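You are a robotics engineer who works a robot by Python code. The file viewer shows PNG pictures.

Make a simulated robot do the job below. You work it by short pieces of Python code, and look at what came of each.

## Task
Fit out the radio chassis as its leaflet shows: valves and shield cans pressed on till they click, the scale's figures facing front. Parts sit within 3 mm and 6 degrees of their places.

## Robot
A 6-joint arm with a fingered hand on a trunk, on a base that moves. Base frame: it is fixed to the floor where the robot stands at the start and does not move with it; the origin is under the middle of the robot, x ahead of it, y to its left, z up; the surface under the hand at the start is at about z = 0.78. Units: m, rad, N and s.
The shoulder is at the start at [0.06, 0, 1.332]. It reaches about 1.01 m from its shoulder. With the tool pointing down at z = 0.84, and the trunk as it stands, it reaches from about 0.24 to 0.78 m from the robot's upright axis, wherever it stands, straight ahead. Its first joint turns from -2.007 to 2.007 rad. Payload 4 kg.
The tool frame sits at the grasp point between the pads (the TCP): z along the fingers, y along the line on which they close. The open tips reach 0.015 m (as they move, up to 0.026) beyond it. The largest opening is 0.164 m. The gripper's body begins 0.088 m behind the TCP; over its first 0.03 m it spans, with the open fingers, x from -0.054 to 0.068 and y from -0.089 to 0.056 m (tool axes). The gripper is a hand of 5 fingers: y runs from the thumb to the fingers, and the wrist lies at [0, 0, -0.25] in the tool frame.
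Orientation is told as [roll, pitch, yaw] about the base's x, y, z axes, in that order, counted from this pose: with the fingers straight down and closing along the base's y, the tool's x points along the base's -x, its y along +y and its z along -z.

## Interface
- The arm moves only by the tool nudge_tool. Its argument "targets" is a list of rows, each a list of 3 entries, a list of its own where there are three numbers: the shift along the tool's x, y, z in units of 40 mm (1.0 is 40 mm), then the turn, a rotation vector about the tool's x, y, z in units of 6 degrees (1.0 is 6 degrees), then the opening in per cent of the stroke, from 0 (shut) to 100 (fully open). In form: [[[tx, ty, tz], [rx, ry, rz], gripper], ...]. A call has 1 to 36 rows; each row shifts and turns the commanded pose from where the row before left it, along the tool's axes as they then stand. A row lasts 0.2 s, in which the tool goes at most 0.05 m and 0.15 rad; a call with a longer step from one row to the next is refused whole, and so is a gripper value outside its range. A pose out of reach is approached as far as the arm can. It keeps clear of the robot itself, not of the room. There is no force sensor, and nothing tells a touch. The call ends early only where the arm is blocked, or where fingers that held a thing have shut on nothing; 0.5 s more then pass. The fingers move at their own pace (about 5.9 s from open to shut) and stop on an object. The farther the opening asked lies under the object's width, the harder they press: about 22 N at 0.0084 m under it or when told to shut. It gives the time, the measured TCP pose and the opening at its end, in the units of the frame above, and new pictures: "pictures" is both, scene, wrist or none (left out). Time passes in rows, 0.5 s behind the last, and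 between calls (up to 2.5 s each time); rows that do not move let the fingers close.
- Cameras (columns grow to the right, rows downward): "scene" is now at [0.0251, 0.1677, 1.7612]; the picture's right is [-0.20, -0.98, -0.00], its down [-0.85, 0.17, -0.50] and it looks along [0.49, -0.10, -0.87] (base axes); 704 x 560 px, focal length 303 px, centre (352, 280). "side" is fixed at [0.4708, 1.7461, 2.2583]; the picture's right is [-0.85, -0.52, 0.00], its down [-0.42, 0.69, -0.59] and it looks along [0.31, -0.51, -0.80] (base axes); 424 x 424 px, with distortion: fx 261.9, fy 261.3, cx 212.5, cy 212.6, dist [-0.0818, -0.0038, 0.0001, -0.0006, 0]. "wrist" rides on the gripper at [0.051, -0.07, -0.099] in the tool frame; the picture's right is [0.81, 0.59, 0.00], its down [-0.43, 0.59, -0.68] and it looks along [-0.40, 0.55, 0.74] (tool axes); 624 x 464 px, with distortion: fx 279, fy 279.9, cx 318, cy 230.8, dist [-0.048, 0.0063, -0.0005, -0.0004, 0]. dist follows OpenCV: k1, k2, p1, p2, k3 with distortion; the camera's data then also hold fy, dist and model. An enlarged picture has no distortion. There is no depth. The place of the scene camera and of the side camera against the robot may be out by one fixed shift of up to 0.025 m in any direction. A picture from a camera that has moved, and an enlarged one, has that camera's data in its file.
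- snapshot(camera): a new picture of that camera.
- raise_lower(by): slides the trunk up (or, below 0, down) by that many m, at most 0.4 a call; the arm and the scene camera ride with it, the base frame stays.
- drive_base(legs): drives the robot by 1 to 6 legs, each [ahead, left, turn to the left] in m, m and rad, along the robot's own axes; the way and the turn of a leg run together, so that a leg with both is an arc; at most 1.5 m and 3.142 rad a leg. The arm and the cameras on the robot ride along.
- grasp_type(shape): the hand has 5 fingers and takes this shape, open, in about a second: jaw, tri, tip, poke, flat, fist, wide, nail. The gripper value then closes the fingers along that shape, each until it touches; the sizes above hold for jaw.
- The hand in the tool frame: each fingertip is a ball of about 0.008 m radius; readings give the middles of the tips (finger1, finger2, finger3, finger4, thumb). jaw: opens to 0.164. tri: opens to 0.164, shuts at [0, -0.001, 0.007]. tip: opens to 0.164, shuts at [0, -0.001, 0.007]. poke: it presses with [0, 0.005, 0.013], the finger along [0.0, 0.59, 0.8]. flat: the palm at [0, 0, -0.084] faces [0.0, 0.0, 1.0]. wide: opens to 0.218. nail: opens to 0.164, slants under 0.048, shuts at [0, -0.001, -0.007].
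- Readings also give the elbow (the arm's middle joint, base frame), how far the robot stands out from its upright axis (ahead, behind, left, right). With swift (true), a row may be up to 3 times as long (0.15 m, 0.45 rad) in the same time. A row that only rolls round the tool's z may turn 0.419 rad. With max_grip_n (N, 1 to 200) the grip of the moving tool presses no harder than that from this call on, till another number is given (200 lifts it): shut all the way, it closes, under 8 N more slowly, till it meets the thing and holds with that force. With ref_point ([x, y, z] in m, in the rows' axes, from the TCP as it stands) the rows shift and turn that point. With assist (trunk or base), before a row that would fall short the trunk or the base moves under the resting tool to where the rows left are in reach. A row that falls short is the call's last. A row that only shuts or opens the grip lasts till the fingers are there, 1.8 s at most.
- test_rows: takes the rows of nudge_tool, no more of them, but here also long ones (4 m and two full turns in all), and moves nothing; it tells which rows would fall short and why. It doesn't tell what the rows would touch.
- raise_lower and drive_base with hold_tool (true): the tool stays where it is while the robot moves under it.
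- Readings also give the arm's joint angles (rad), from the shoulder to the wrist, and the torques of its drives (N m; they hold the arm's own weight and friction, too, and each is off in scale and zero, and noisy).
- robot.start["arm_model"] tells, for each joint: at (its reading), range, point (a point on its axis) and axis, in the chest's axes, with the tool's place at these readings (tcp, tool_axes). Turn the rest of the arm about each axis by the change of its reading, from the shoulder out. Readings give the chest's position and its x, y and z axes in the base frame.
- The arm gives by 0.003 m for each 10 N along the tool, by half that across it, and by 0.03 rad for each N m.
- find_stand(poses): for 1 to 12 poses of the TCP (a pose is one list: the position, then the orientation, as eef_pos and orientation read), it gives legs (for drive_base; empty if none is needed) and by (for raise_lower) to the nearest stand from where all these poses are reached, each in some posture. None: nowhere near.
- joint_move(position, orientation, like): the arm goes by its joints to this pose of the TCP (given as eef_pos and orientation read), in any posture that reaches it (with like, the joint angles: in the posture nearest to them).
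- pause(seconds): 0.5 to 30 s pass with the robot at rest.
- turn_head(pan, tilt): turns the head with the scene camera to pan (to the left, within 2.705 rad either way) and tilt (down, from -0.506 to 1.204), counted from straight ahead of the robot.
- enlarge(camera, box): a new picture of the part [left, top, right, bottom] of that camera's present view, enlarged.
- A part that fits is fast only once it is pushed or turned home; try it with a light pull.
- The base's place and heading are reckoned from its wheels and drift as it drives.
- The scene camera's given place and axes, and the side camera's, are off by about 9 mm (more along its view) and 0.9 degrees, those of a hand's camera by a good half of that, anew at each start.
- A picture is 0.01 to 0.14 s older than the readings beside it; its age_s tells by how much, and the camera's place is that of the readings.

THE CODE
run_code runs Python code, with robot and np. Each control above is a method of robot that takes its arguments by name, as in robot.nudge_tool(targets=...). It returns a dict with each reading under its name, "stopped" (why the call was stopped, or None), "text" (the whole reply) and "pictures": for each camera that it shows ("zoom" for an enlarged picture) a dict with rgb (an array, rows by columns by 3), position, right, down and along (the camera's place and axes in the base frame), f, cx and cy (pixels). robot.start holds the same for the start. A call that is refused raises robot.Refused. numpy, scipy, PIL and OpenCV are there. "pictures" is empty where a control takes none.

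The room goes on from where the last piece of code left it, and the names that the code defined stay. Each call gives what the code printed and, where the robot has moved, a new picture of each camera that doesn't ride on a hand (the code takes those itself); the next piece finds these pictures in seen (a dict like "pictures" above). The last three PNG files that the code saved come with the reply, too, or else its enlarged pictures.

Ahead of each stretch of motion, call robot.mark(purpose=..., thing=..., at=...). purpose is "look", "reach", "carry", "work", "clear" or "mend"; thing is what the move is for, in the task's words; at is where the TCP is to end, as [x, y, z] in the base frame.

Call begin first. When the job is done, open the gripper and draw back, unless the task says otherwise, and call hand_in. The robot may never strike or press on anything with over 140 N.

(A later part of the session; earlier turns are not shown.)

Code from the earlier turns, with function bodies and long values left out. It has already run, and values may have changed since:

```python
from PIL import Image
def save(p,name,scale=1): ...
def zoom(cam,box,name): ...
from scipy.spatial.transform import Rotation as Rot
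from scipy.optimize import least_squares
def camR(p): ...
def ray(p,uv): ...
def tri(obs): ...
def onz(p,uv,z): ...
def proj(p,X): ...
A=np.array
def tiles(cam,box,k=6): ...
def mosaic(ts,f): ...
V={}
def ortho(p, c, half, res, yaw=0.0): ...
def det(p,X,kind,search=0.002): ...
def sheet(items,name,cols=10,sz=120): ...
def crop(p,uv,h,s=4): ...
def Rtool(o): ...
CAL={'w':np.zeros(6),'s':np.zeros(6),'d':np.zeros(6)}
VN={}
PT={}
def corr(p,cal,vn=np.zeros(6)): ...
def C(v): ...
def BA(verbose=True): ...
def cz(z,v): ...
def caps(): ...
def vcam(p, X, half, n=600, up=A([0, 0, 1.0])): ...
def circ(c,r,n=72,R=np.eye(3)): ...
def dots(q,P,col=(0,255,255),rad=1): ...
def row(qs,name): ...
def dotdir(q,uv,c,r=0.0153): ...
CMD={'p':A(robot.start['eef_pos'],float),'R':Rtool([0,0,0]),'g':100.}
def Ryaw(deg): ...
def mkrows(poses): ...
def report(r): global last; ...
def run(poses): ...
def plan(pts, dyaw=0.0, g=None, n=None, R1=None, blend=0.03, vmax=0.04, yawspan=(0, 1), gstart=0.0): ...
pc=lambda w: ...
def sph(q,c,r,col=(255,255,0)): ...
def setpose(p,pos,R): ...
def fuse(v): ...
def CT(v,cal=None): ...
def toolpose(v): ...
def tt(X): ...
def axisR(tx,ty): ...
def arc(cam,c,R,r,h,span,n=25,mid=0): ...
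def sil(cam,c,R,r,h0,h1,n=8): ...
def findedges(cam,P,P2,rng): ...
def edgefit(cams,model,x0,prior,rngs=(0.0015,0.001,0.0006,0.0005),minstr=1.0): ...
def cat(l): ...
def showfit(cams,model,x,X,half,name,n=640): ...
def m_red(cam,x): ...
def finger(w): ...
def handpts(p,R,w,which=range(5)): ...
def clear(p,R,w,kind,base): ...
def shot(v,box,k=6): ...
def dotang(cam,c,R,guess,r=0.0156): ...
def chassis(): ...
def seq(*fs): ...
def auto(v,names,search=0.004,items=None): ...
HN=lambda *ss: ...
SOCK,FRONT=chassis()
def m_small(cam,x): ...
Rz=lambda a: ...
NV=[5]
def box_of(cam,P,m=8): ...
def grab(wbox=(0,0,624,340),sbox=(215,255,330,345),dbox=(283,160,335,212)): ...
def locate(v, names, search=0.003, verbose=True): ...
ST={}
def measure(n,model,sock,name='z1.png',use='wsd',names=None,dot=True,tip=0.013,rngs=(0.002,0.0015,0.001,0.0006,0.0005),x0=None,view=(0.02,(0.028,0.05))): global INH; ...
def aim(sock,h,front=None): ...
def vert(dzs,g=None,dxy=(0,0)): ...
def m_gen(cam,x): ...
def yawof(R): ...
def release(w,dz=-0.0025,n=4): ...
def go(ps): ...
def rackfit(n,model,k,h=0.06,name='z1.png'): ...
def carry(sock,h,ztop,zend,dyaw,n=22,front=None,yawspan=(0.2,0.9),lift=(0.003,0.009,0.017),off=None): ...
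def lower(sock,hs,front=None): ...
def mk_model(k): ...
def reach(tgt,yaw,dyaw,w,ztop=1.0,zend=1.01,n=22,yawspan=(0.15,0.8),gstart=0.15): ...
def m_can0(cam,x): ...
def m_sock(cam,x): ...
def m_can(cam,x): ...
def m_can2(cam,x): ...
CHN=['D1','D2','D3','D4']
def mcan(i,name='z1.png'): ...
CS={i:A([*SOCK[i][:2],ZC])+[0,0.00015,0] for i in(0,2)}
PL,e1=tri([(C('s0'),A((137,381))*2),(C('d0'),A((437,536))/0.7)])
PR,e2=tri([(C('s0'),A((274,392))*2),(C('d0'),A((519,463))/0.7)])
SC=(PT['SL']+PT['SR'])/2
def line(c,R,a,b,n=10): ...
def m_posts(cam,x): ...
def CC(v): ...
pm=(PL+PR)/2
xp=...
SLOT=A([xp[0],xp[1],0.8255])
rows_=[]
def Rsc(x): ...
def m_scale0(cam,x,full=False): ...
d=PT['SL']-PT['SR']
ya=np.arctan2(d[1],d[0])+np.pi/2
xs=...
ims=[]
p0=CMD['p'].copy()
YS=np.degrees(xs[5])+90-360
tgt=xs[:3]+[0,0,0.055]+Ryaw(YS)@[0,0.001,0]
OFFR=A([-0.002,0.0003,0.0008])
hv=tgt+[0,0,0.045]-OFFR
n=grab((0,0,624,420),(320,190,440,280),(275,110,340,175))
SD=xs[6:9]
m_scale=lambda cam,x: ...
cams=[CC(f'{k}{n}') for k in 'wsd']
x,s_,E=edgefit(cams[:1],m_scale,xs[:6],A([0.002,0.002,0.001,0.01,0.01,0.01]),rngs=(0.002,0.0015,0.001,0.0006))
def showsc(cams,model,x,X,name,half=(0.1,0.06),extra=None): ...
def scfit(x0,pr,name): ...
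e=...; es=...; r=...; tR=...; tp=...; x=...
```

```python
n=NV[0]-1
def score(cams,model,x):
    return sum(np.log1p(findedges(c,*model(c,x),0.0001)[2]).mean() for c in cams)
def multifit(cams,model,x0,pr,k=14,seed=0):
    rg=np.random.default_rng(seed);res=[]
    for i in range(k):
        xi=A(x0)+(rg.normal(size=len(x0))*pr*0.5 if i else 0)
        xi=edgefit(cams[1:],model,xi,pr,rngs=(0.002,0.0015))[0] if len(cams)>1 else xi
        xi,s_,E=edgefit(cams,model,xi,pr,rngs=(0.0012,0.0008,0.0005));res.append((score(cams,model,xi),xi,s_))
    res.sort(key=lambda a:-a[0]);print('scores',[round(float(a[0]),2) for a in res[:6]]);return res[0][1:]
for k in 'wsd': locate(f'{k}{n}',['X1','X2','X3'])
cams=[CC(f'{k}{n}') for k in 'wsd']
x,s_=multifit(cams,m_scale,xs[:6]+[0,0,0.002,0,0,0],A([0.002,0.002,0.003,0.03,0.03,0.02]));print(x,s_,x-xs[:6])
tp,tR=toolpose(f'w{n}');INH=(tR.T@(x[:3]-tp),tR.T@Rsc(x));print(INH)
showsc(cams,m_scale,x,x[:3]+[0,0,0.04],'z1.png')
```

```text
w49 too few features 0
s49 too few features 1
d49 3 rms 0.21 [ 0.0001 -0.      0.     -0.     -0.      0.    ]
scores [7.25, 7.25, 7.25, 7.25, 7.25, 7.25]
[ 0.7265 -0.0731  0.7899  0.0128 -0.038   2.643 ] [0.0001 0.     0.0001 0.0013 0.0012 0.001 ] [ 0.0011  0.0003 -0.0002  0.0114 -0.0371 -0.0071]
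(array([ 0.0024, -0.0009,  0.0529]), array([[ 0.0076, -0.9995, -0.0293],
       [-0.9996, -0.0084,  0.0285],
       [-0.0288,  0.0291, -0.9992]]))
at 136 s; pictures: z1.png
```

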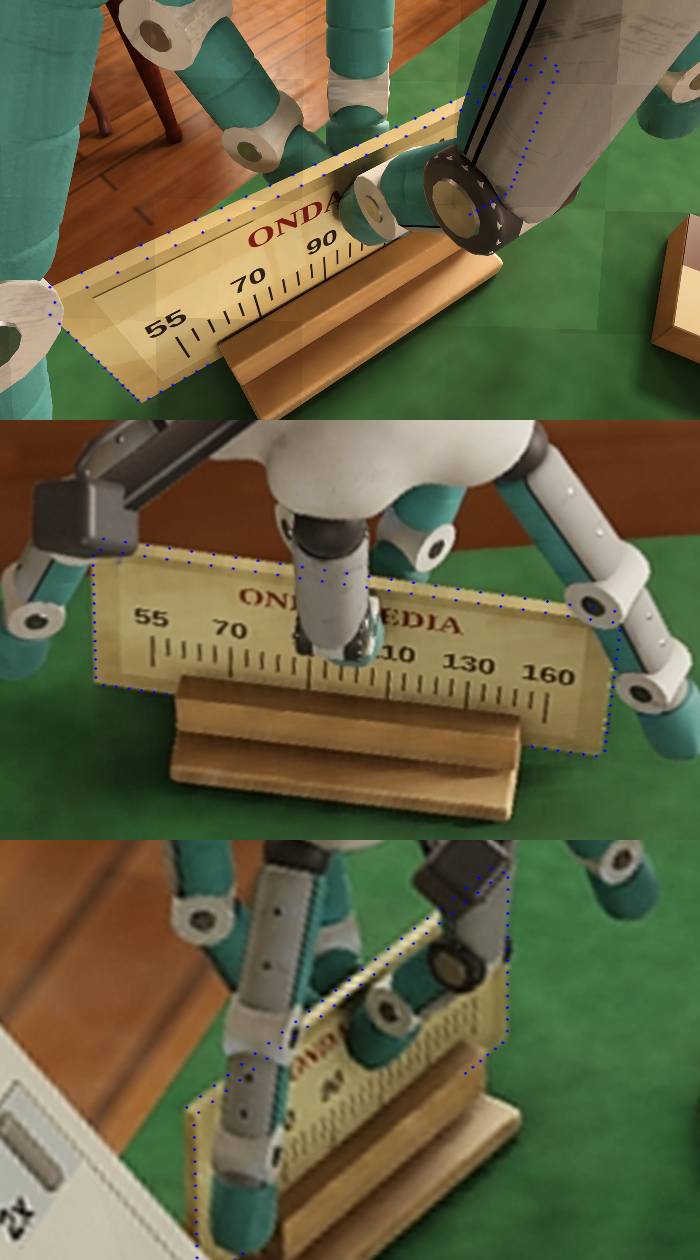

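```python
robot.mark(purpose='carry',thing='scale',at=(SLOT+[0,0,0.053]).tolist())
r=vert([0.003,0.008,0.014,0.021,0.03])
n=grab((100,0,624,420),(320,190,440,290),(275,110,340,175))
for k in 'sd': locate(f'{k}{n}',['X1','X2','X3'])
cams=[CC(f'{k}{n}') for k in 'wsd']
def x_of(v):
    tp,tR=toolpose(v);R=tR@INH[1];Rr=axisR(*R[:2,2]).T@R;return np.r_[tp+tR@INH[0],R[:2,2],np.arctan2(Rr[1,0],Rr[0,0])%(2*np.pi)]
m_full=lambda cam,x:m_scale0(cam,np.r_[x,SD],True)
x,s_=multifit(cams,m_full,x_of(f'w{n}'),A([0.002,0.002,0.003,0.03,0.03,0.02]),8);print(x,s_)
tp,tR=toolpose(f'w{n}');INH=(tR.T@(x[:3]-tp),tR.T@Rsc(x));print(INH)
showsc(cams,m_full,x,x[:3]+[0,0,0.015],'z1.png')
```

```text
t 137.7 stopped None pos [0.7277, -0.0745, 0.873] ori [  -0.06   -0.06 -118.09] w 0.0
  err mm [-1.3498 -0.6128  0.7236] rot err deg [-0.0235  0.0775  0.0744]
  q [0.113, 1.326, 0.0, 1.014, 0.0, 0.801, 0.379] tau [0.03, -19.03, -0.71, -8.86, 0.02, 0.09, 0.28] chest [0.0034, 0.0009, 1.3312]
  tips [[0.0894, -0.0288, 0.0046], [0.0065, 0.0067, 0.0062], [-0.0052, 0.0071, 0.0085], [-0.0919, -0.0292, 0.004], [0.0004, -0.0081, 0.0059]]
s50 too few features 1
d50 3 rms 0.23 [ 0.0001 -0.      0.     -0.     -0.      0.    ]
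scores [7.32, 7.32, 7.32, 7.32, 7.32, 7.32]
[ 0.7276 -0.0717  0.821   0.0029 -0.05    2.6409] [0.0001 0.     0.0001 0.0011 0.0011 0.001 ]
(array([ 0.0028, -0.0013,  0.0522]), array([[ 0.0094, -0.999 , -0.0444],
       [-0.9996, -0.0106,  0.0253],
       [-0.0257,  0.0441, -0.9987]]))
at 138 s; pictures: scene, side, z1.png
```

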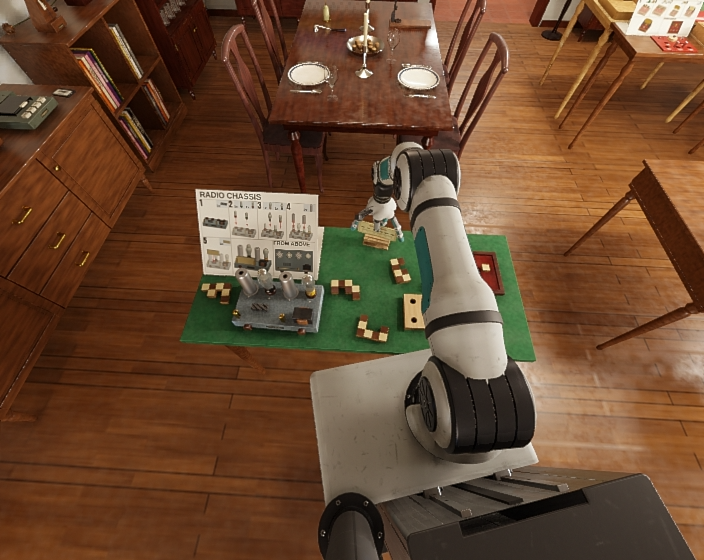

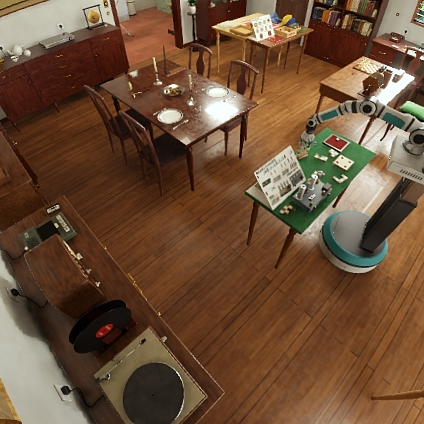

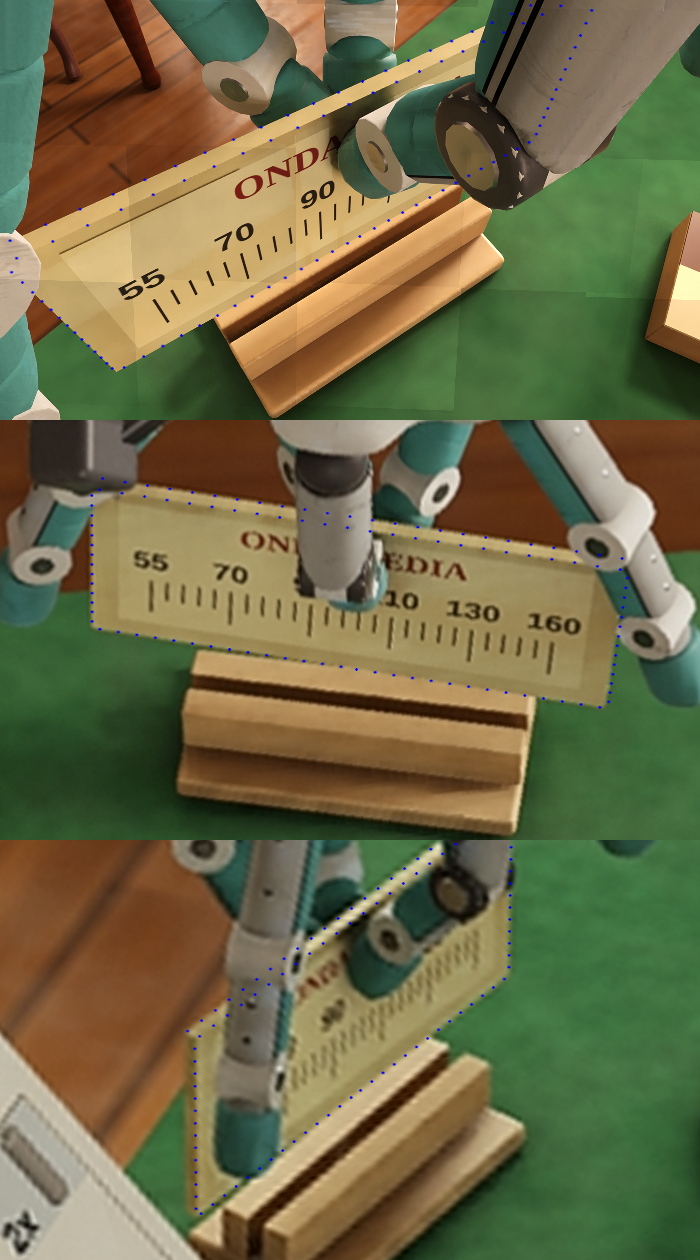

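```python
r=carry(SLOT,0.054,1.02,1.035,FRONT-np.degrees(x[5]),n=25,lift=(0.004,));print(r['fingertips'])
SB=((100,0,624,420),(205,255,330,345),(283,160,335,222))
n=grab(*SB)
for k in 'wsd': locate(f'{k}{n}',CHN)
cams=[CC(f'{k}{n}') for k in 'wsd']
x,s_=multifit(cams,m_full,x_of(f'w{n}'),A([0.002,0.002,0.003,0.03,0.03,0.02]),8);print(x,s_)
tp,tR=toolpose(f'w{n}');INH=(tR.T@(x[:3]-tp),tR.T@Rsc(x));print(INH)
def postpts():
    a,b,w,s=xp[3:7];return np.vstack([line(SLOT,Rz(FRONT),(X,Y*sg,0),(X,Y*sg,0.038),8)[0] for sg in(1,-1) for X,Y in((w,a),(-w,a),(w,b),(s,b),(-s,b),(-w,b))])
showsc(cams,m_full,x,x[:3]+[0,0,0.0],'z1.png',(0.115,0.07),postpts())
```

```text
28 rows
t 143.6 stopped None pos [0.4659, 0.379, 0.9325] ori [   1.15   -2.46 -105.77] w 0.0
  err mm [-1.1965  0.0604  1.0259] rot err deg [0.1592 0.269  0.01  ]
  q [-0.768, 0.949, 0.0, 1.628, -0.068, 0.588, 1.101] tau [0.02, -16.5, -0.46, -6.32, 0.01, -0.07, 0.3] chest [0.0021, 0.0039, 1.3315]
[[0.0894, -0.0288, 0.0046], [0.0056, 0.0078, 0.0081], [-0.0052, 0.0071, 0.0085], [-0.0919, -0.0292, 0.004], [0.0002, -0.0075, 0.0062]]
w51 too few features 0
s51 3 rms 0.21 [-0.     -0.      0.0001  0.0001 -0.0001 -0.0002]
d51 4 rms 0.42 [-0.0001  0.     -0.      0.      0.     -0.    ]
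scores [6.3, 6.29, 6.29, 6.28, 6.27, 6.1]
[0.4655 0.3796 0.8798 0.0079 0.0106 2.8399] [0.0001 0.     0.0001 0.0008 0.0012 0.0007]
(array([ 0.0022, -0.0012,  0.0524]), array([[ 0.0262, -0.9992, -0.0305],
       [-0.9993, -0.0269,  0.0241],
       [-0.0249,  0.0299, -0.9992]]))
at 144 s; pictures: scene, side, z1.png
```

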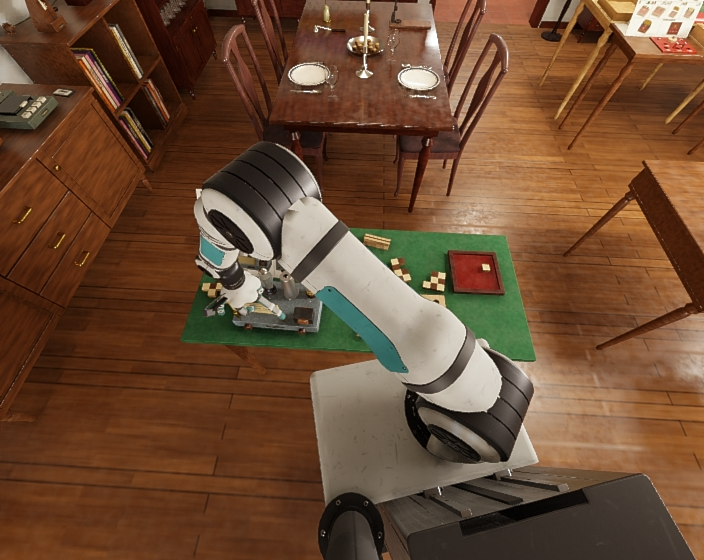

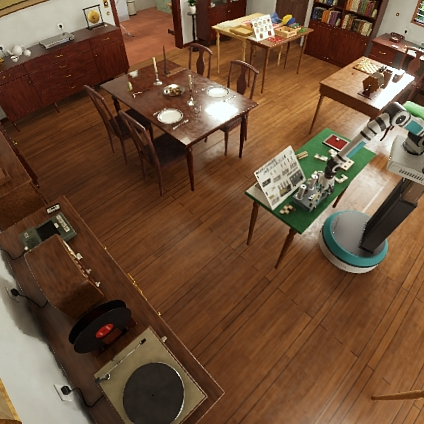

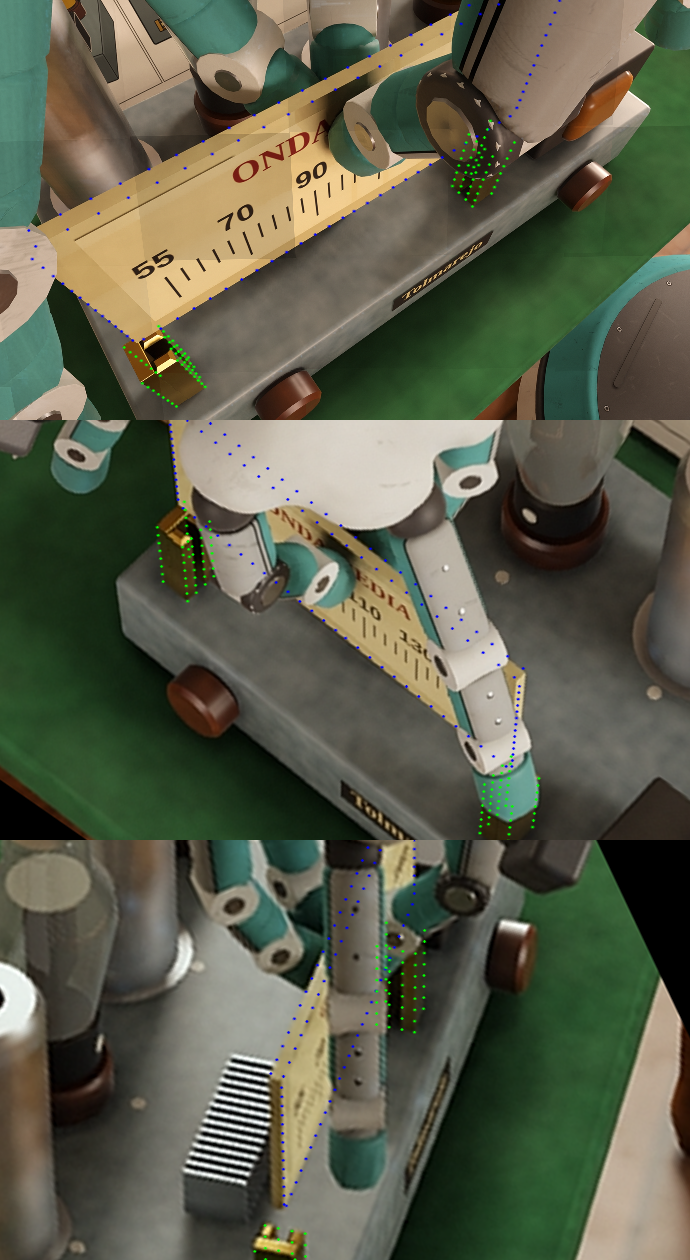

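```python
def m_postw(cam,_=None):
    a,b,w,s=xp[3:7];R=Rz(FRONT);l=[line(SLOT,R,(X,Y,0.002),(X,Y,0.033),14) for X,Y in((w,-a),(w,-b),(s,-b),(-s,-b),(-w,-b))]
    l+=[line(SLOT,R,(X,Y,0.001),(X,Y,0.018),8) for X,Y in((w,a),(w,b),(s,b),(-s,b),(-w,b))]
    return cat(l)
def locw(v):
    y=np.zeros(6);pr=A([0.0006]*3+[0.0015]*3)
    for rng in(0.0012,0.0008,0.0005):
        cam=corr(V[v],CAL['w'],y);P,P2=m_postw(cam);e,nn,g=findedges(cam,P,P2,rng)
        def fun(y):
            d=((proj(corr(V[v],CAL['w'],y),P)-e)*nn).sum(1)/1.5*(g>0.8);return np.r_[np.sign(d)*np.sqrt(2*np.log1p(d*d/2)),y/pr]
        y=least_squares(fun,y,x_scale=0.001).x
    VN[v]=y;print(v,y)
def m_vis(cam,x):
    c=x[:3];R=Rsc(x);L,H,T=0.0751,0.0603,0.002;k=cam['tag'];ln=lambda a,b,n=14:line(c,R,a,b,n)
    if k=='w': return cat([ln((T,-L*.97,0),(T,L*.55,0),30),ln((T,-L,0.002),(T,-L,0.047),20),ln((T,-L*.9,H),(T,L*.45,H),20),ln((-T,-L*.9,H),(-T,L*.45,H),20)])
    if k=='s': return cat([ln((T,-L*.05,0),(T,L*.7,0),24),ln((T,-L,0.012),(T,-L,0.045)),ln((-T,L,0.045),(-T,L,0.058),8),ln((T,L,0.05),(T,L,0.058),5),ln((T,-L*.45,H),(T,L*.3,H))][:4])
    return cat([ln((T,-L,0.004),(T,-L,0.057),18),ln((-T,-L,0.004),(-T,-L,0.057),18),ln((T,-L*.9,0),(T,-L*.1,0)),ln((-T,-L*.9,H),(-T,0,H))])
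def msl(n,x0=None,name='z1.png'):
    global INH
    for k in 'sd': locate(f'{k}{n}',CHN)
    locw(f'w{n}');cams=[CC(f'{k}{n}') for k in 'wsd']
    x,s_=multifit(cams,m_vis,x_of(f'w{n}') if x0 is None else x0,A([0.0015,0.0015,0.002,0.02,0.02,0.015]),8)
    tp,tR=toolpose(f'w{n}');INH=(tR.T@(x[:3]-tp),tR.T@Rsc(x));ST.update(c=x[:3],R=Rsc(x),tp=tp,tR=tR)
    Rs=Rz(FRONT).T@Rsc(x);c=Rz(FRONT).T@(x[:3]-SLOT)
    print('centre mm (front,right,up)',c*1000,'rot deg',np.degrees(Rot.from_matrix(Rs).as_rotvec()),'sd',s_)
    print('left end',(c-Rs[:,1]*0.075+[0,0.075,0])*1000,'right end',(c+Rs[:,1]*0.075-[0,0.075,0])*1000,'\n in tool',INH[0],INH[1][:,2],INH[1][0,0],'tool-cmd',tp-CMD['p'])
    rows_=[]
    for sg in(-1,1):
        l=[]
        for cm in cams:
            q=vcam(cm,SLOT+Rz(FRONT)@[0,sg*0.07,max(0.03,c[2]-0.01)],(0.032,0.036),440);dots(q,m_vis(cm,x)[0],(0,0,255));dots(q,postpts(),(0,255,0));l.append(q['rgb'])
        rows_.append(np.hstack(l))
    Image.fromarray(np.vstack(rows_)).save(name);return x
x=msl(n,x)
xw=edgefit([CC(f'w{n}')],m_vis,x,A([0.0015,0.0015,0.002,0.02,0.02,0.015]),rngs=(0.0006,0.0005));print('wrist alone',xw[0]-x,xw[1])
```

```text
s51 3 rms 0.21 [-0.     -0.      0.0001  0.0001 -0.0001 -0.0002]
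d51 4 rms 0.42 [-0.0001  0.     -0.      0.      0.     -0.    ]
w51 [-0.0002 -0.0003  0.      0.0003  0.0002  0.0016]
scores [9.1, 9.1, 9.1, 9.1, 9.1, 9.09]
centre mm (front,right,up) [ 1.1809  1.1527 54.8827] rot deg [ 1.1263 -0.4874 -1.2105] sd [0.0001 0.     0.0001 0.0008 0.0009 0.0006]
left end [-0.3972  1.1839 53.4019] right end [ 2.759   1.1215 56.3636] 
 in tool [ 0.0023 -0.0016  0.0518] [-0.0232  0.0281 -0.9993] 0.032115357952930516 tool-cmd [-0.0015  0.0005  0.0008]
wrist alone [-0.0005 -0.0001  0.0012 -0.009  -0.003   0.0047] [0.0003 0.     0.0006 0.0036 0.0013 0.0013]
at 144 s; pictures: z1.png
```

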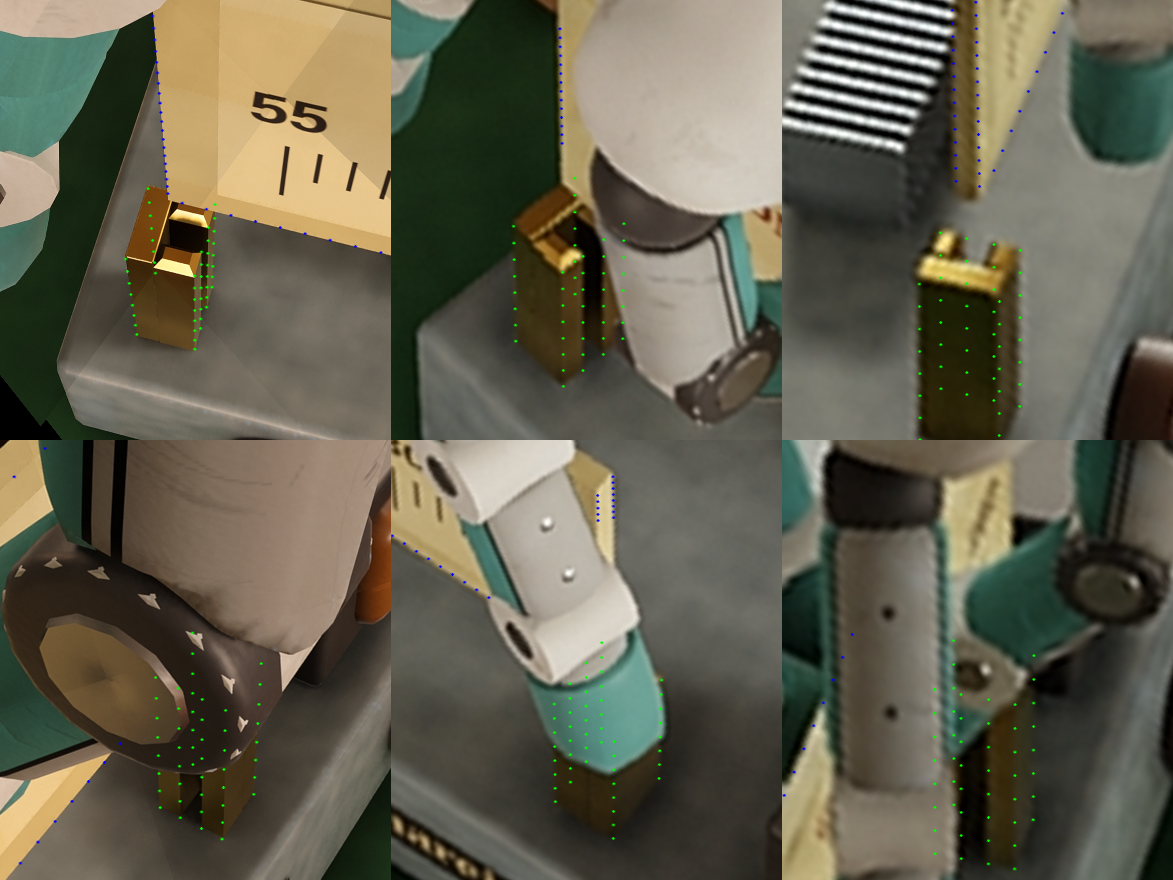

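```python
p,R=aim(SLOT,0.0435)
r=run(plan([p],R1=R,n=4));print(r['fingertips'])
n=grab(*SB);x=msl(n)
xw=edgefit([CC(f'w{n}')],m_vis,x,A([0.0015,0.0015,0.002,0.02,0.02,0.015]),rngs=(0.0006,0.0005));print('wrist alone',xw[0]-x,xw[1])
```

```text
t 144.8 stopped None pos [0.4664, 0.3792, 0.9218] ori [   1.78   -1.43 -104.79] w 0.0
  err mm [-1.4579  0.3368  1.7172] rot err deg [ 0.0414  0.1774 -0.2003]
  q [-0.766, 0.969, 0.0, 1.632, -0.077, 0.546, 1.093] tau [-0.47, -16.18, -0.5, -6.08, -0.13, -0.05, 0.37] chest [0.0021, 0.0039, 1.3316]
[[0.0894, -0.0288, 0.0046], [0.0056, 0.0078, 0.0081], [-0.0052, 0.0071, 0.0085], [-0.0919, -0.0292, 0.004], [0.0002, -0.0075, 0.0062]]
s52 3 rms 0.20 [-0.     -0.      0.0001  0.0001 -0.0001 -0.0003]
d52 3 rms 0.23 [-0.  0. -0.  0.  0. -0.]
w52 [ 0.0001 -0.0005  0.     -0.0005 -0.0003  0.002 ]
scores [9.11, 9.11, 9.11, 9.11, 9.11, 9.11]
centre mm (front,right,up) [-0.7561  0.0627 44.1737] rot deg [ 0.2493  0.1065 -0.3514] sd [0.0001 0.     0.0001 0.0008 0.0009 0.0006]
left end [-1.2164  0.0648 43.8477] right end [-0.2958  0.0605 44.4996] 
 in tool [ 0.0023 -0.0016  0.0519] [-0.0218  0.0291 -0.9993] 0.033550994359570756 tool-cmd [-0.0008  0.0004  0.0015]
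wrist alone [-0.0005 -0.0001  0.0012 -0.0102 -0.0045  0.0061] [0.0003 0.0001 0.0006 0.0039 0.0014 0.0013]
at 145 s; pictures: scene, side, z1.png
```

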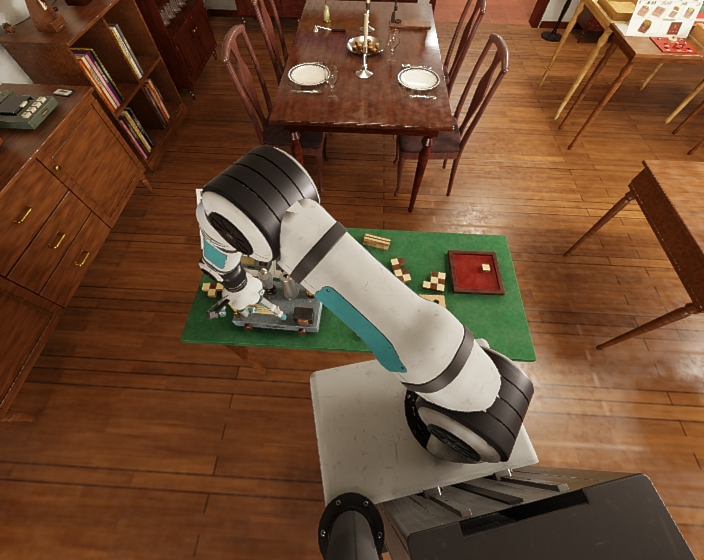

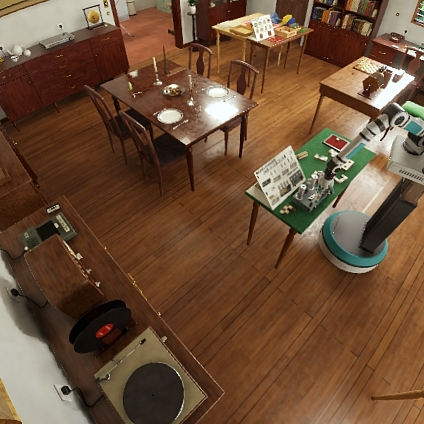

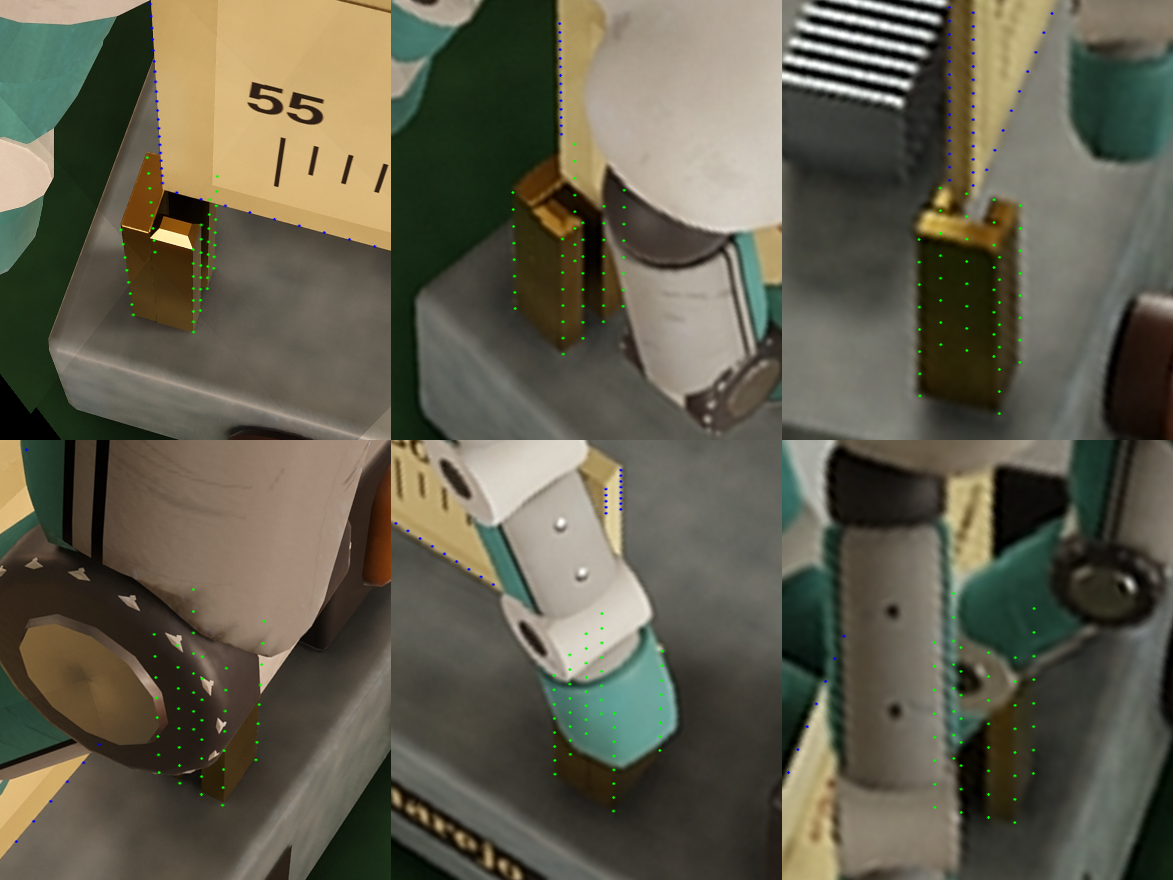

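```python
r=lower(SLOT+Rz(FRONT)@[-0.00015,0,0],[0.043,0.041,0.039,0.0365,0.034],FRONT-0.1);print(r['fingertips'])
n=grab(*SB);x=msl(n)
```

```text
t 146.3 stopped None pos [0.4641, 0.3794, 0.912] ori [   1.78   -1.09 -104.45] w 0.0
  err mm [-3.2274  0.5511  2.0957] rot err deg [ 0.1043  0.0599 -0.1073]
  q [-0.766, 0.984, 0.0, 1.634, -0.07, 0.522, 1.079] tau [-0.42, -16.9, -0.69, -6.04, -0.03, -0.06, 0.35] chest [0.0021, 0.0039, 1.3315]
[[0.0894, -0.0288, 0.0046], [0.0071, 0.0081, 0.008], [-0.0052, 0.0071, 0.0085], [-0.0919, -0.0292, 0.004], [0.0002, -0.0075, 0.0062]]
s53 3 rms 0.21 [-0.     -0.      0.0001  0.0001 -0.     -0.0003]
d53 3 rms 0.25 [-0.  0. -0.  0.  0. -0.]
w53 [ 0.0002 -0.0007  0.      0.0002 -0.      0.003 ]
scores [8.95, 8.94, 8.94, 8.94, 8.94, 8.94]
centre mm (front,right,up) [ 0.2969  0.2728 34.1128] rot deg [-0.2306  0.6247 -0.1354] sd [0.0001 0.     0.0001 0.0008 0.0009 0.0006]
left end [ 0.1212  0.2736 34.4156] right end [ 0.4725  0.2719 33.81  ] 
 in tool [ 0.0024 -0.001   0.052 ] [-0.023   0.0197 -0.9995] 0.03885435198612592 tool-cmd [-0.0021  0.0003  0.0018]
at 146 s; pictures: scene, side, z1.png
```

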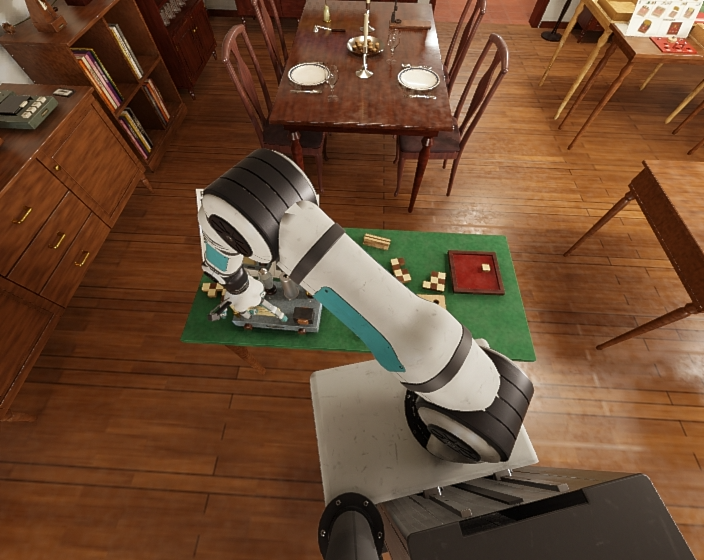

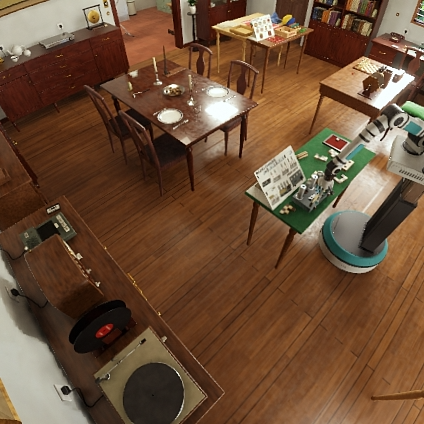

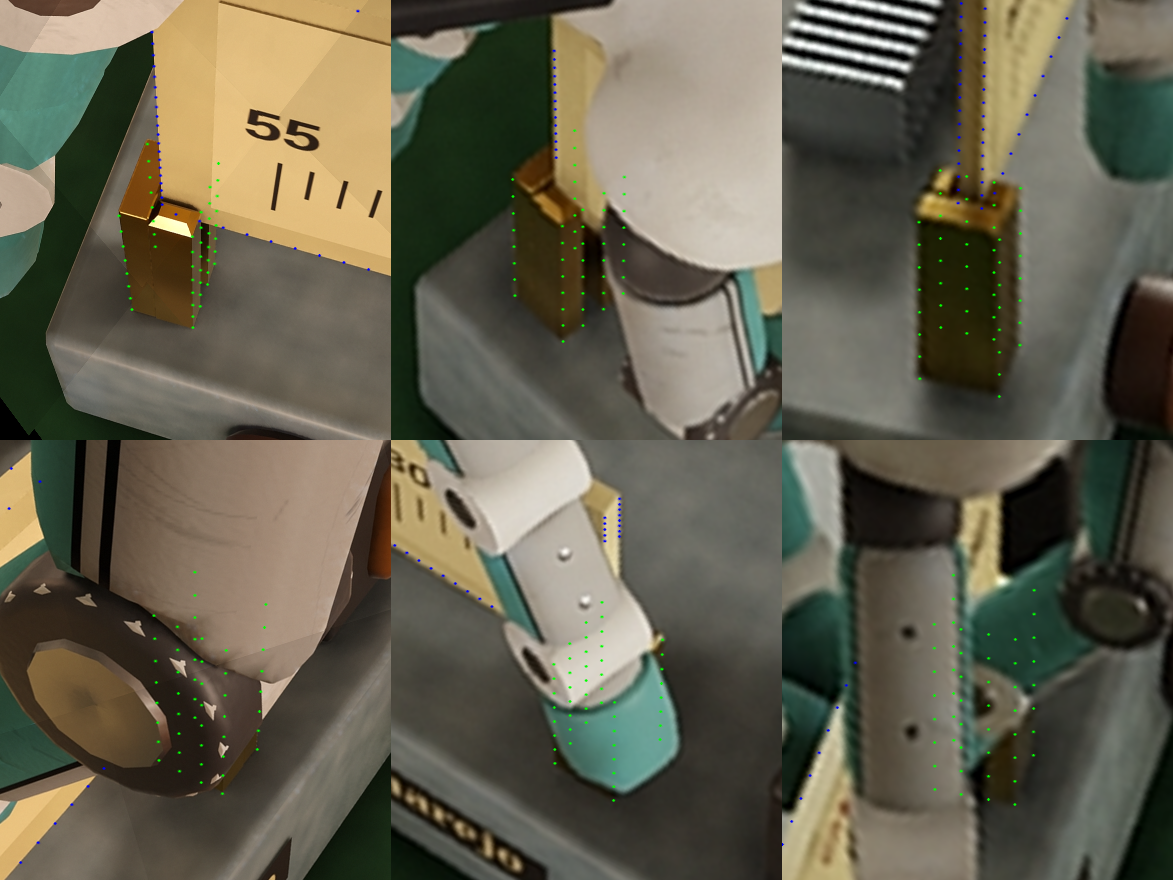

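```python
robot.mark(purpose='work',thing='scale',at=(SLOT+[0,0,0.052]).tolist())
r=vert(-A([0.003,0.008,0.014,0.020,0.026,0.031,0.035,0.038]),dxy=(0.0006,-0.0001))
def m_vis(cam,x):
    c=x[:3];R=Rsc(x);L,H,T=0.0751,0.0603,0.002;k=cam['tag'];ln=lambda a,b,n=14:line(c,R,a,b,n)
    if k=='w': return cat([ln((T,-L*.8,0),(T,L*.55,0),30),ln((T,-L,0.040),(T,-L,0.047),8),ln((T,-L*.9,H),(T,L*.45,H),20),ln((-T,-L*.9,H),(-T,L*.45,H),20)])
    if k=='s': return cat([ln((T,0,0),(T,L*.65,0),24),ln((T,-L,0.042),(T,-L,0.058)),ln((-T,L,0.045),(-T,L,0.058),8),ln((T,L,0.05),(T,L,0.058),5)])
    return cat([ln((T,-L,0.042),(T,-L,0.057),10),ln((-T,-L,0.042),(-T,-L,0.057),10),ln((T,-L*.25,0),(T,0,0)),ln((-T,-L*.9,H),(-T,0,H))])
def m_postw(cam,_=None):
    a,b,w,s=xp[3:7];R=Rz(FRONT);return cat([line(SLOT,R,(X,Y,0.002),(X,Y,0.033),14) for X,Y in((w,-a),(w,-b),(s,-b))]+[line(SLOT,R,(w,-a+0.001,0),(w,-b-0.001,0),8)])
n=grab(*SB);x=msl(n)
```

```text
t 148.4 stopped None pos [0.4658, 0.3785, 0.8776] ori [   1.72   -0.97 -104.34] w 0.0
  err mm [-2.1274 -0.2489  5.6957] rot err deg [0.2294 0.0872 0.0063]
  q [-0.764, 1.07, 0.0, 1.58, -0.075, 0.489, 1.082] tau [-0.35, -12.38, -0.62, -2.94, 0.05, -0.27, 0.36] chest [0.0013, 0.0012, 1.3314]
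  tips [[0.0894, -0.0288, 0.0046], [0.006, 0.0067, 0.007], [-0.0049, 0.0062, 0.0066], [-0.0919, -0.0292, 0.004], [0.0001, -0.0074, 0.0059]]
s54 3 rms 0.18 [-0.     -0.      0.0001  0.     -0.     -0.0001]
d54 2 rms 0.16 [ 0.  0. -0.  0. -0.  0.]
w54 [ 0.0003 -0.0005  0.0015  0.0006 -0.0012  0.0006]
scores [8.65, 8.65, 8.65, 8.65, 8.65, 8.65]
centre mm (front,right,up) [-0.0157  0.7322  2.2187] rot deg [ 0.3841 -0.4552 -0.2282] sd [0.0001 0.0001 0.0001 0.0008 0.0013 0.0008]
left end [-0.3124  0.7345  1.7148] right end [0.2811 0.73   2.7227] 
 in tool [ 0.0017 -0.0021  0.0509] [-0.0101  0.04   -0.9992] 0.03904230425069827 tool-cmd [-0.0013  0.0001  0.0067]
at 148 s; pictures: scene, side, z1.png
```

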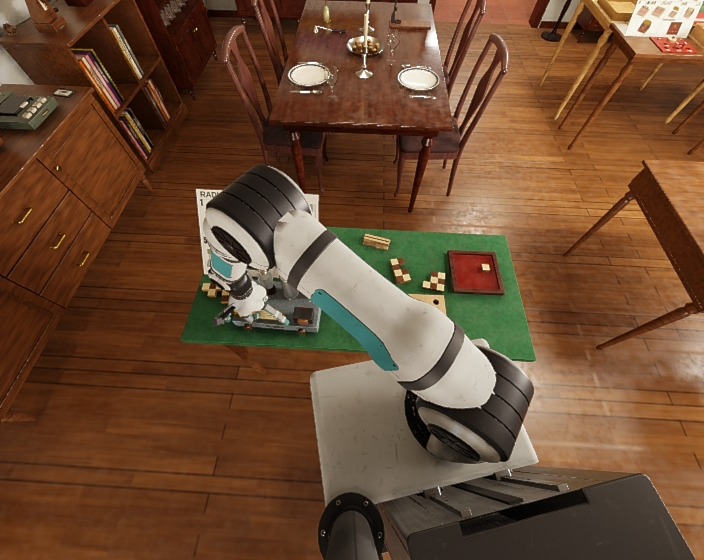

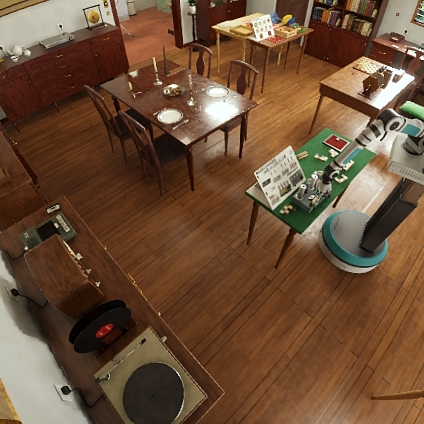

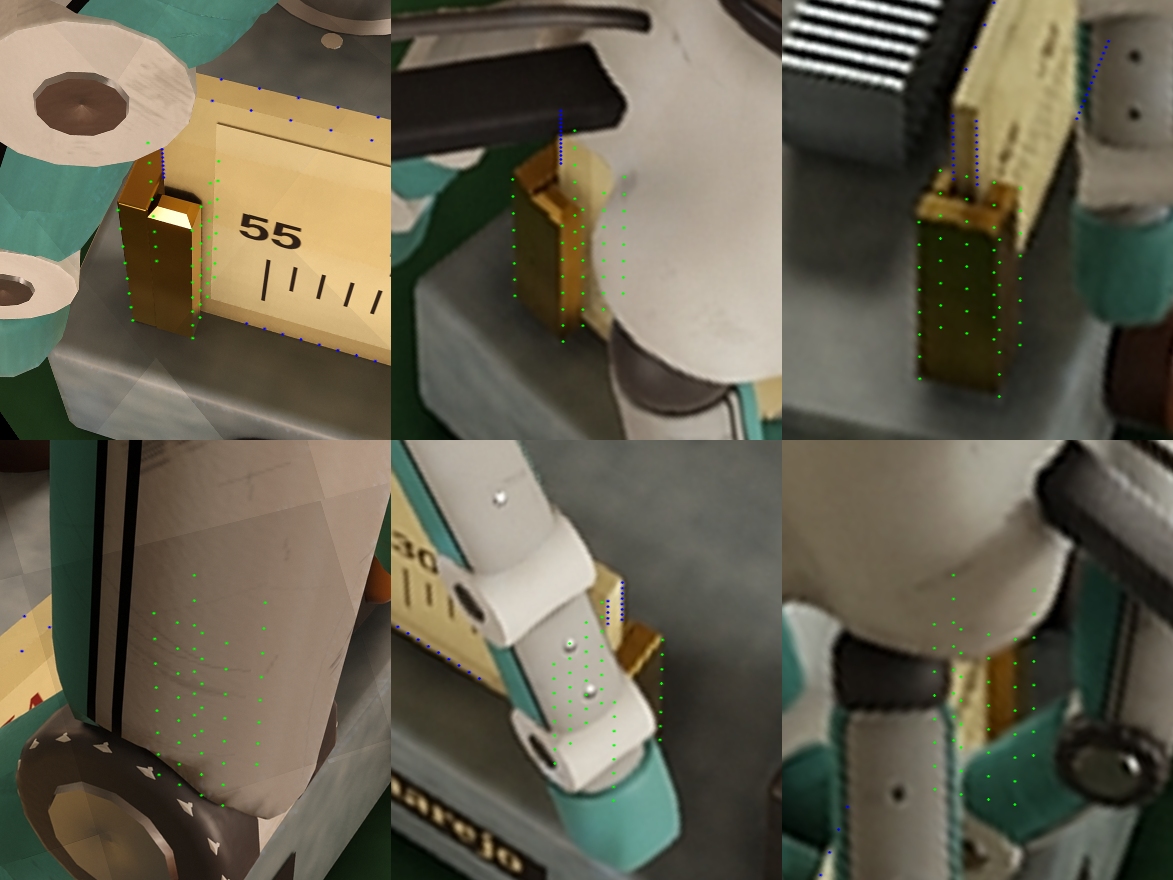

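```python
v=f'w{n}';VN[v]=np.zeros(6);items=[];got=[]
for nm in CHN:
    uv,im,c,ok=det(C(v),PT[nm],'dot',0.003);items.append((nm,im,c,ok))
    if ok and np.linalg.norm(onz(C(v),uv,PT[nm][2])-PT[nm])<0.002: got.append((nm,uv))
print(got)
y=np.zeros(6);pr=A([0.0006]*3+[0.0015]*3)
for rng in(0.0012,0.0008,0.0005):
    cam=corr(V[v],CAL['w'],y);P,P2=m_postw(cam);e,nn,g=findedges(cam,P,P2,rng)
    def fun(y):
        cm=corr(V[v],CAL['w'],y);d=((proj(cm,P)-e)*nn).sum(1)/2.5*(g>0.8)
        return np.concatenate([np.sign(d)*np.sqrt(2*np.log1p(d*d/2)),y/pr]+[(proj(cm,PT[a])-b)/0.7 for a,b in got])
    y=least_squares(fun,y,x_scale=0.001).x
VN[v]=y;print(y)
cams=[CC(f'{k}{n}') for k in 'wsd']
for cs in(cams[:1],cams[1:2],cams[2:],cams):
    xx,s_,E=edgefit(cs,m_vis,[*SLOT[:2],0.8265,0,0,np.radians(FRONT)],A([0.0001,0.0002,0.003,0.002,0.002,0.001]),rngs=(0.0012,0.0008,0.0005));print(Rz(FRONT).T@(xx[:3]-SLOT)*1000,xx[3:5],s_[2])
q=vcam(cams[0],SLOT+Rz(FRONT)@[0,-0.055,0.008],(0.035,0.022),600)
for h,col in((0,(0,255,0)),(0.002,(255,0,255))): dots(q,line(SLOT,Rz(FRONT),(0.002,-0.068,h),(0.002,0,h),18)[0],col)
dots(q,postpts(),(0,255,255));save(q,'z1.png')
print([ (k,np.round(V[f'w{k}']['position'][2],4)) for k in(52,53,54)])
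```

```text
[('D1', array([2241.8117, 1304.3967])), ('D3', array([1248.9943, 1734.1716]))]
[ 0.0009 -0.0006  0.0003  0.0018 -0.0004 -0.0004]
[-0.0905  0.596   1.6623] [ 0.0027 -0.0021] 0.0001588445334843334
[-0.0961  0.218   1.2984] [ 0.0006 -0.0011] 0.0003032747267113791
[-0.2189 -0.0478  4.5868] [0.0022 0.0009] 0.0004937208428507137
[-0.2444  0.5063  1.3284] [ 0.0053 -0.0005] 8.737338840244433e-05
[(52, np.float64(1.0166)), (53, np.float64(1.0071)), (54, np.float64(0.9726))]
at 148 s; pictures: z1.png
```

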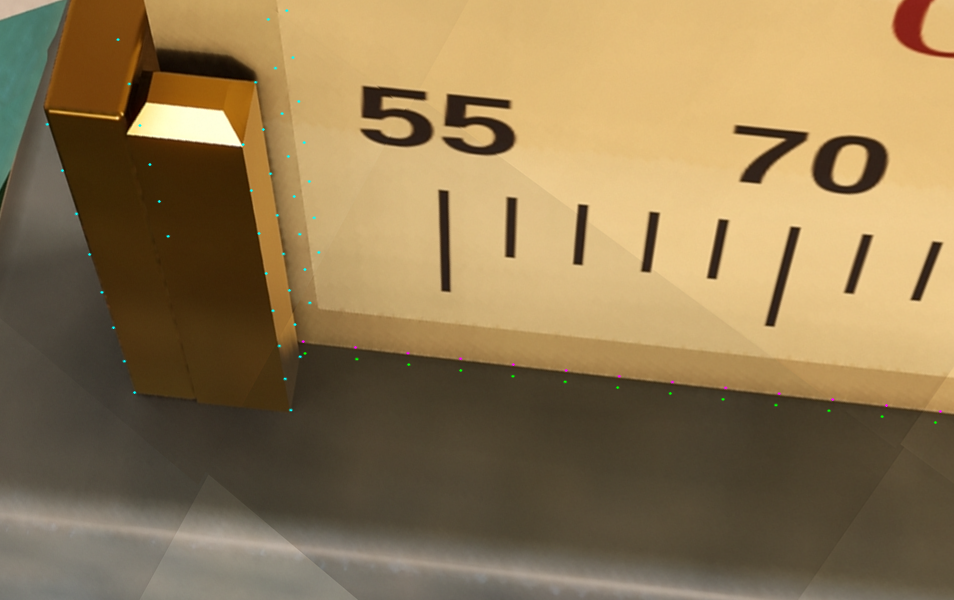

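```python
n0=n
r=vert(-A([0.002,0.004]))
n=grab(*SB)
def locw2(v):
    VN[v]=np.zeros(6);got=[]
    for nm in CHN:
        uv,im,c,ok=det(C(v),PT[nm],'dot',0.003)
        if ok and np.linalg.norm(onz(C(v),uv,PT[nm][2])-PT[nm])<0.0025: got.append((nm,uv))
    y=np.zeros(6);pr=A([0.0006]*3+[0.0015]*3)
    for rng in(0.0012,0.0008,0.0005):
        cam=corr(V[v],CAL['w'],y);P,P2=m_postw(cam);e,nn,g=findedges(cam,P,P2,rng)
        def fun(y):
            cm=corr(V[v],CAL['w'],y);d=((proj(cm,P)-e)*nn).sum(1)/2.5*(g>0.8)
            return np.concatenate([np.sign(d)*np.sqrt(2*np.log1p(d*d/2)),y/pr]+[(proj(cm,PT[a])-b)/0.7 for a,b in got])
        y=least_squares(fun,y,x_scale=0.001).x
    VN[v]=y;print(len(got),y)
locw2(f'w{n}')
for k in 'sd': locate(f'{k}{n}',CHN)
cams=[CC(f'{k}{n}') for k in 'wsd']
for cs in(cams[:1],cams[1:2],cams):
    xx,s_,E=edgefit(cs,m_vis,[*SLOT[:2],0.8265,0,0,np.radians(FRONT)],A([0.0001,0.0002,0.003,0.002,0.002,0.001]),rngs=(0.0012,0.0008,0.0005));print(Rz(FRONT).T@(xx[:3]-SLOT)*1000,xx[3:5],s_[2])
q=vcam(cams[0],SLOT+Rz(FRONT)@[0,-0.055,0.008],(0.035,0.022),600)
for h,col in((0,(0,255,0)),(0.002,(255,0,255))): dots(q,line(SLOT,Rz(FRONT),(0.002,-0.068,h),(0.002,0,h),18)[0],col)
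dots(q,postpts(),(0,255,255));save(q,'z1.png')
```

```text
t 149.2 stopped None pos [0.4668, 0.3798, 0.8754] ori [   1.72   -0.97 -104.34] w 0.0
  err mm [-1.1274  1.0511  7.4957] rot err deg [0.2294 0.0872 0.0063]
  q [-0.764, 1.075, 0.0, 1.576, -0.075, 0.489, 1.082] tau [-0.55, -10.2, -0.68, -3.35, 0.19, -0.57, 0.34] chest [0.0009, 0.0008, 1.3313]
  tips [[0.0894, -0.0288, 0.0046], [0.006, 0.0067, 0.007], [-0.0049, 0.0062, 0.0066], [-0.0919, -0.0292, 0.004], [-0.0004, -0.0064, 0.007]]
2 [-0.     -0.0007  0.0009  0.0018 -0.0006 -0.    ]
s55 3 rms 0.22 [-0.     -0.      0.0001 -0.0001 -0.0001 -0.0001]
d55 2 rms 0.17 [ 0.  0. -0.  0. -0.  0.]
[-0.0703  0.5265  1.743 ] [ 0.0027 -0.0023] 0.00015685476503935085
[-0.1236  0.2743  1.244 ] [ 0.0008 -0.0015] 0.0003030669824990125
[-0.2713  0.4244  1.3123] [ 0.0059 -0.001 ] 8.52565072877054e-05
at 149 s; pictures: scene, side, z1.png
```

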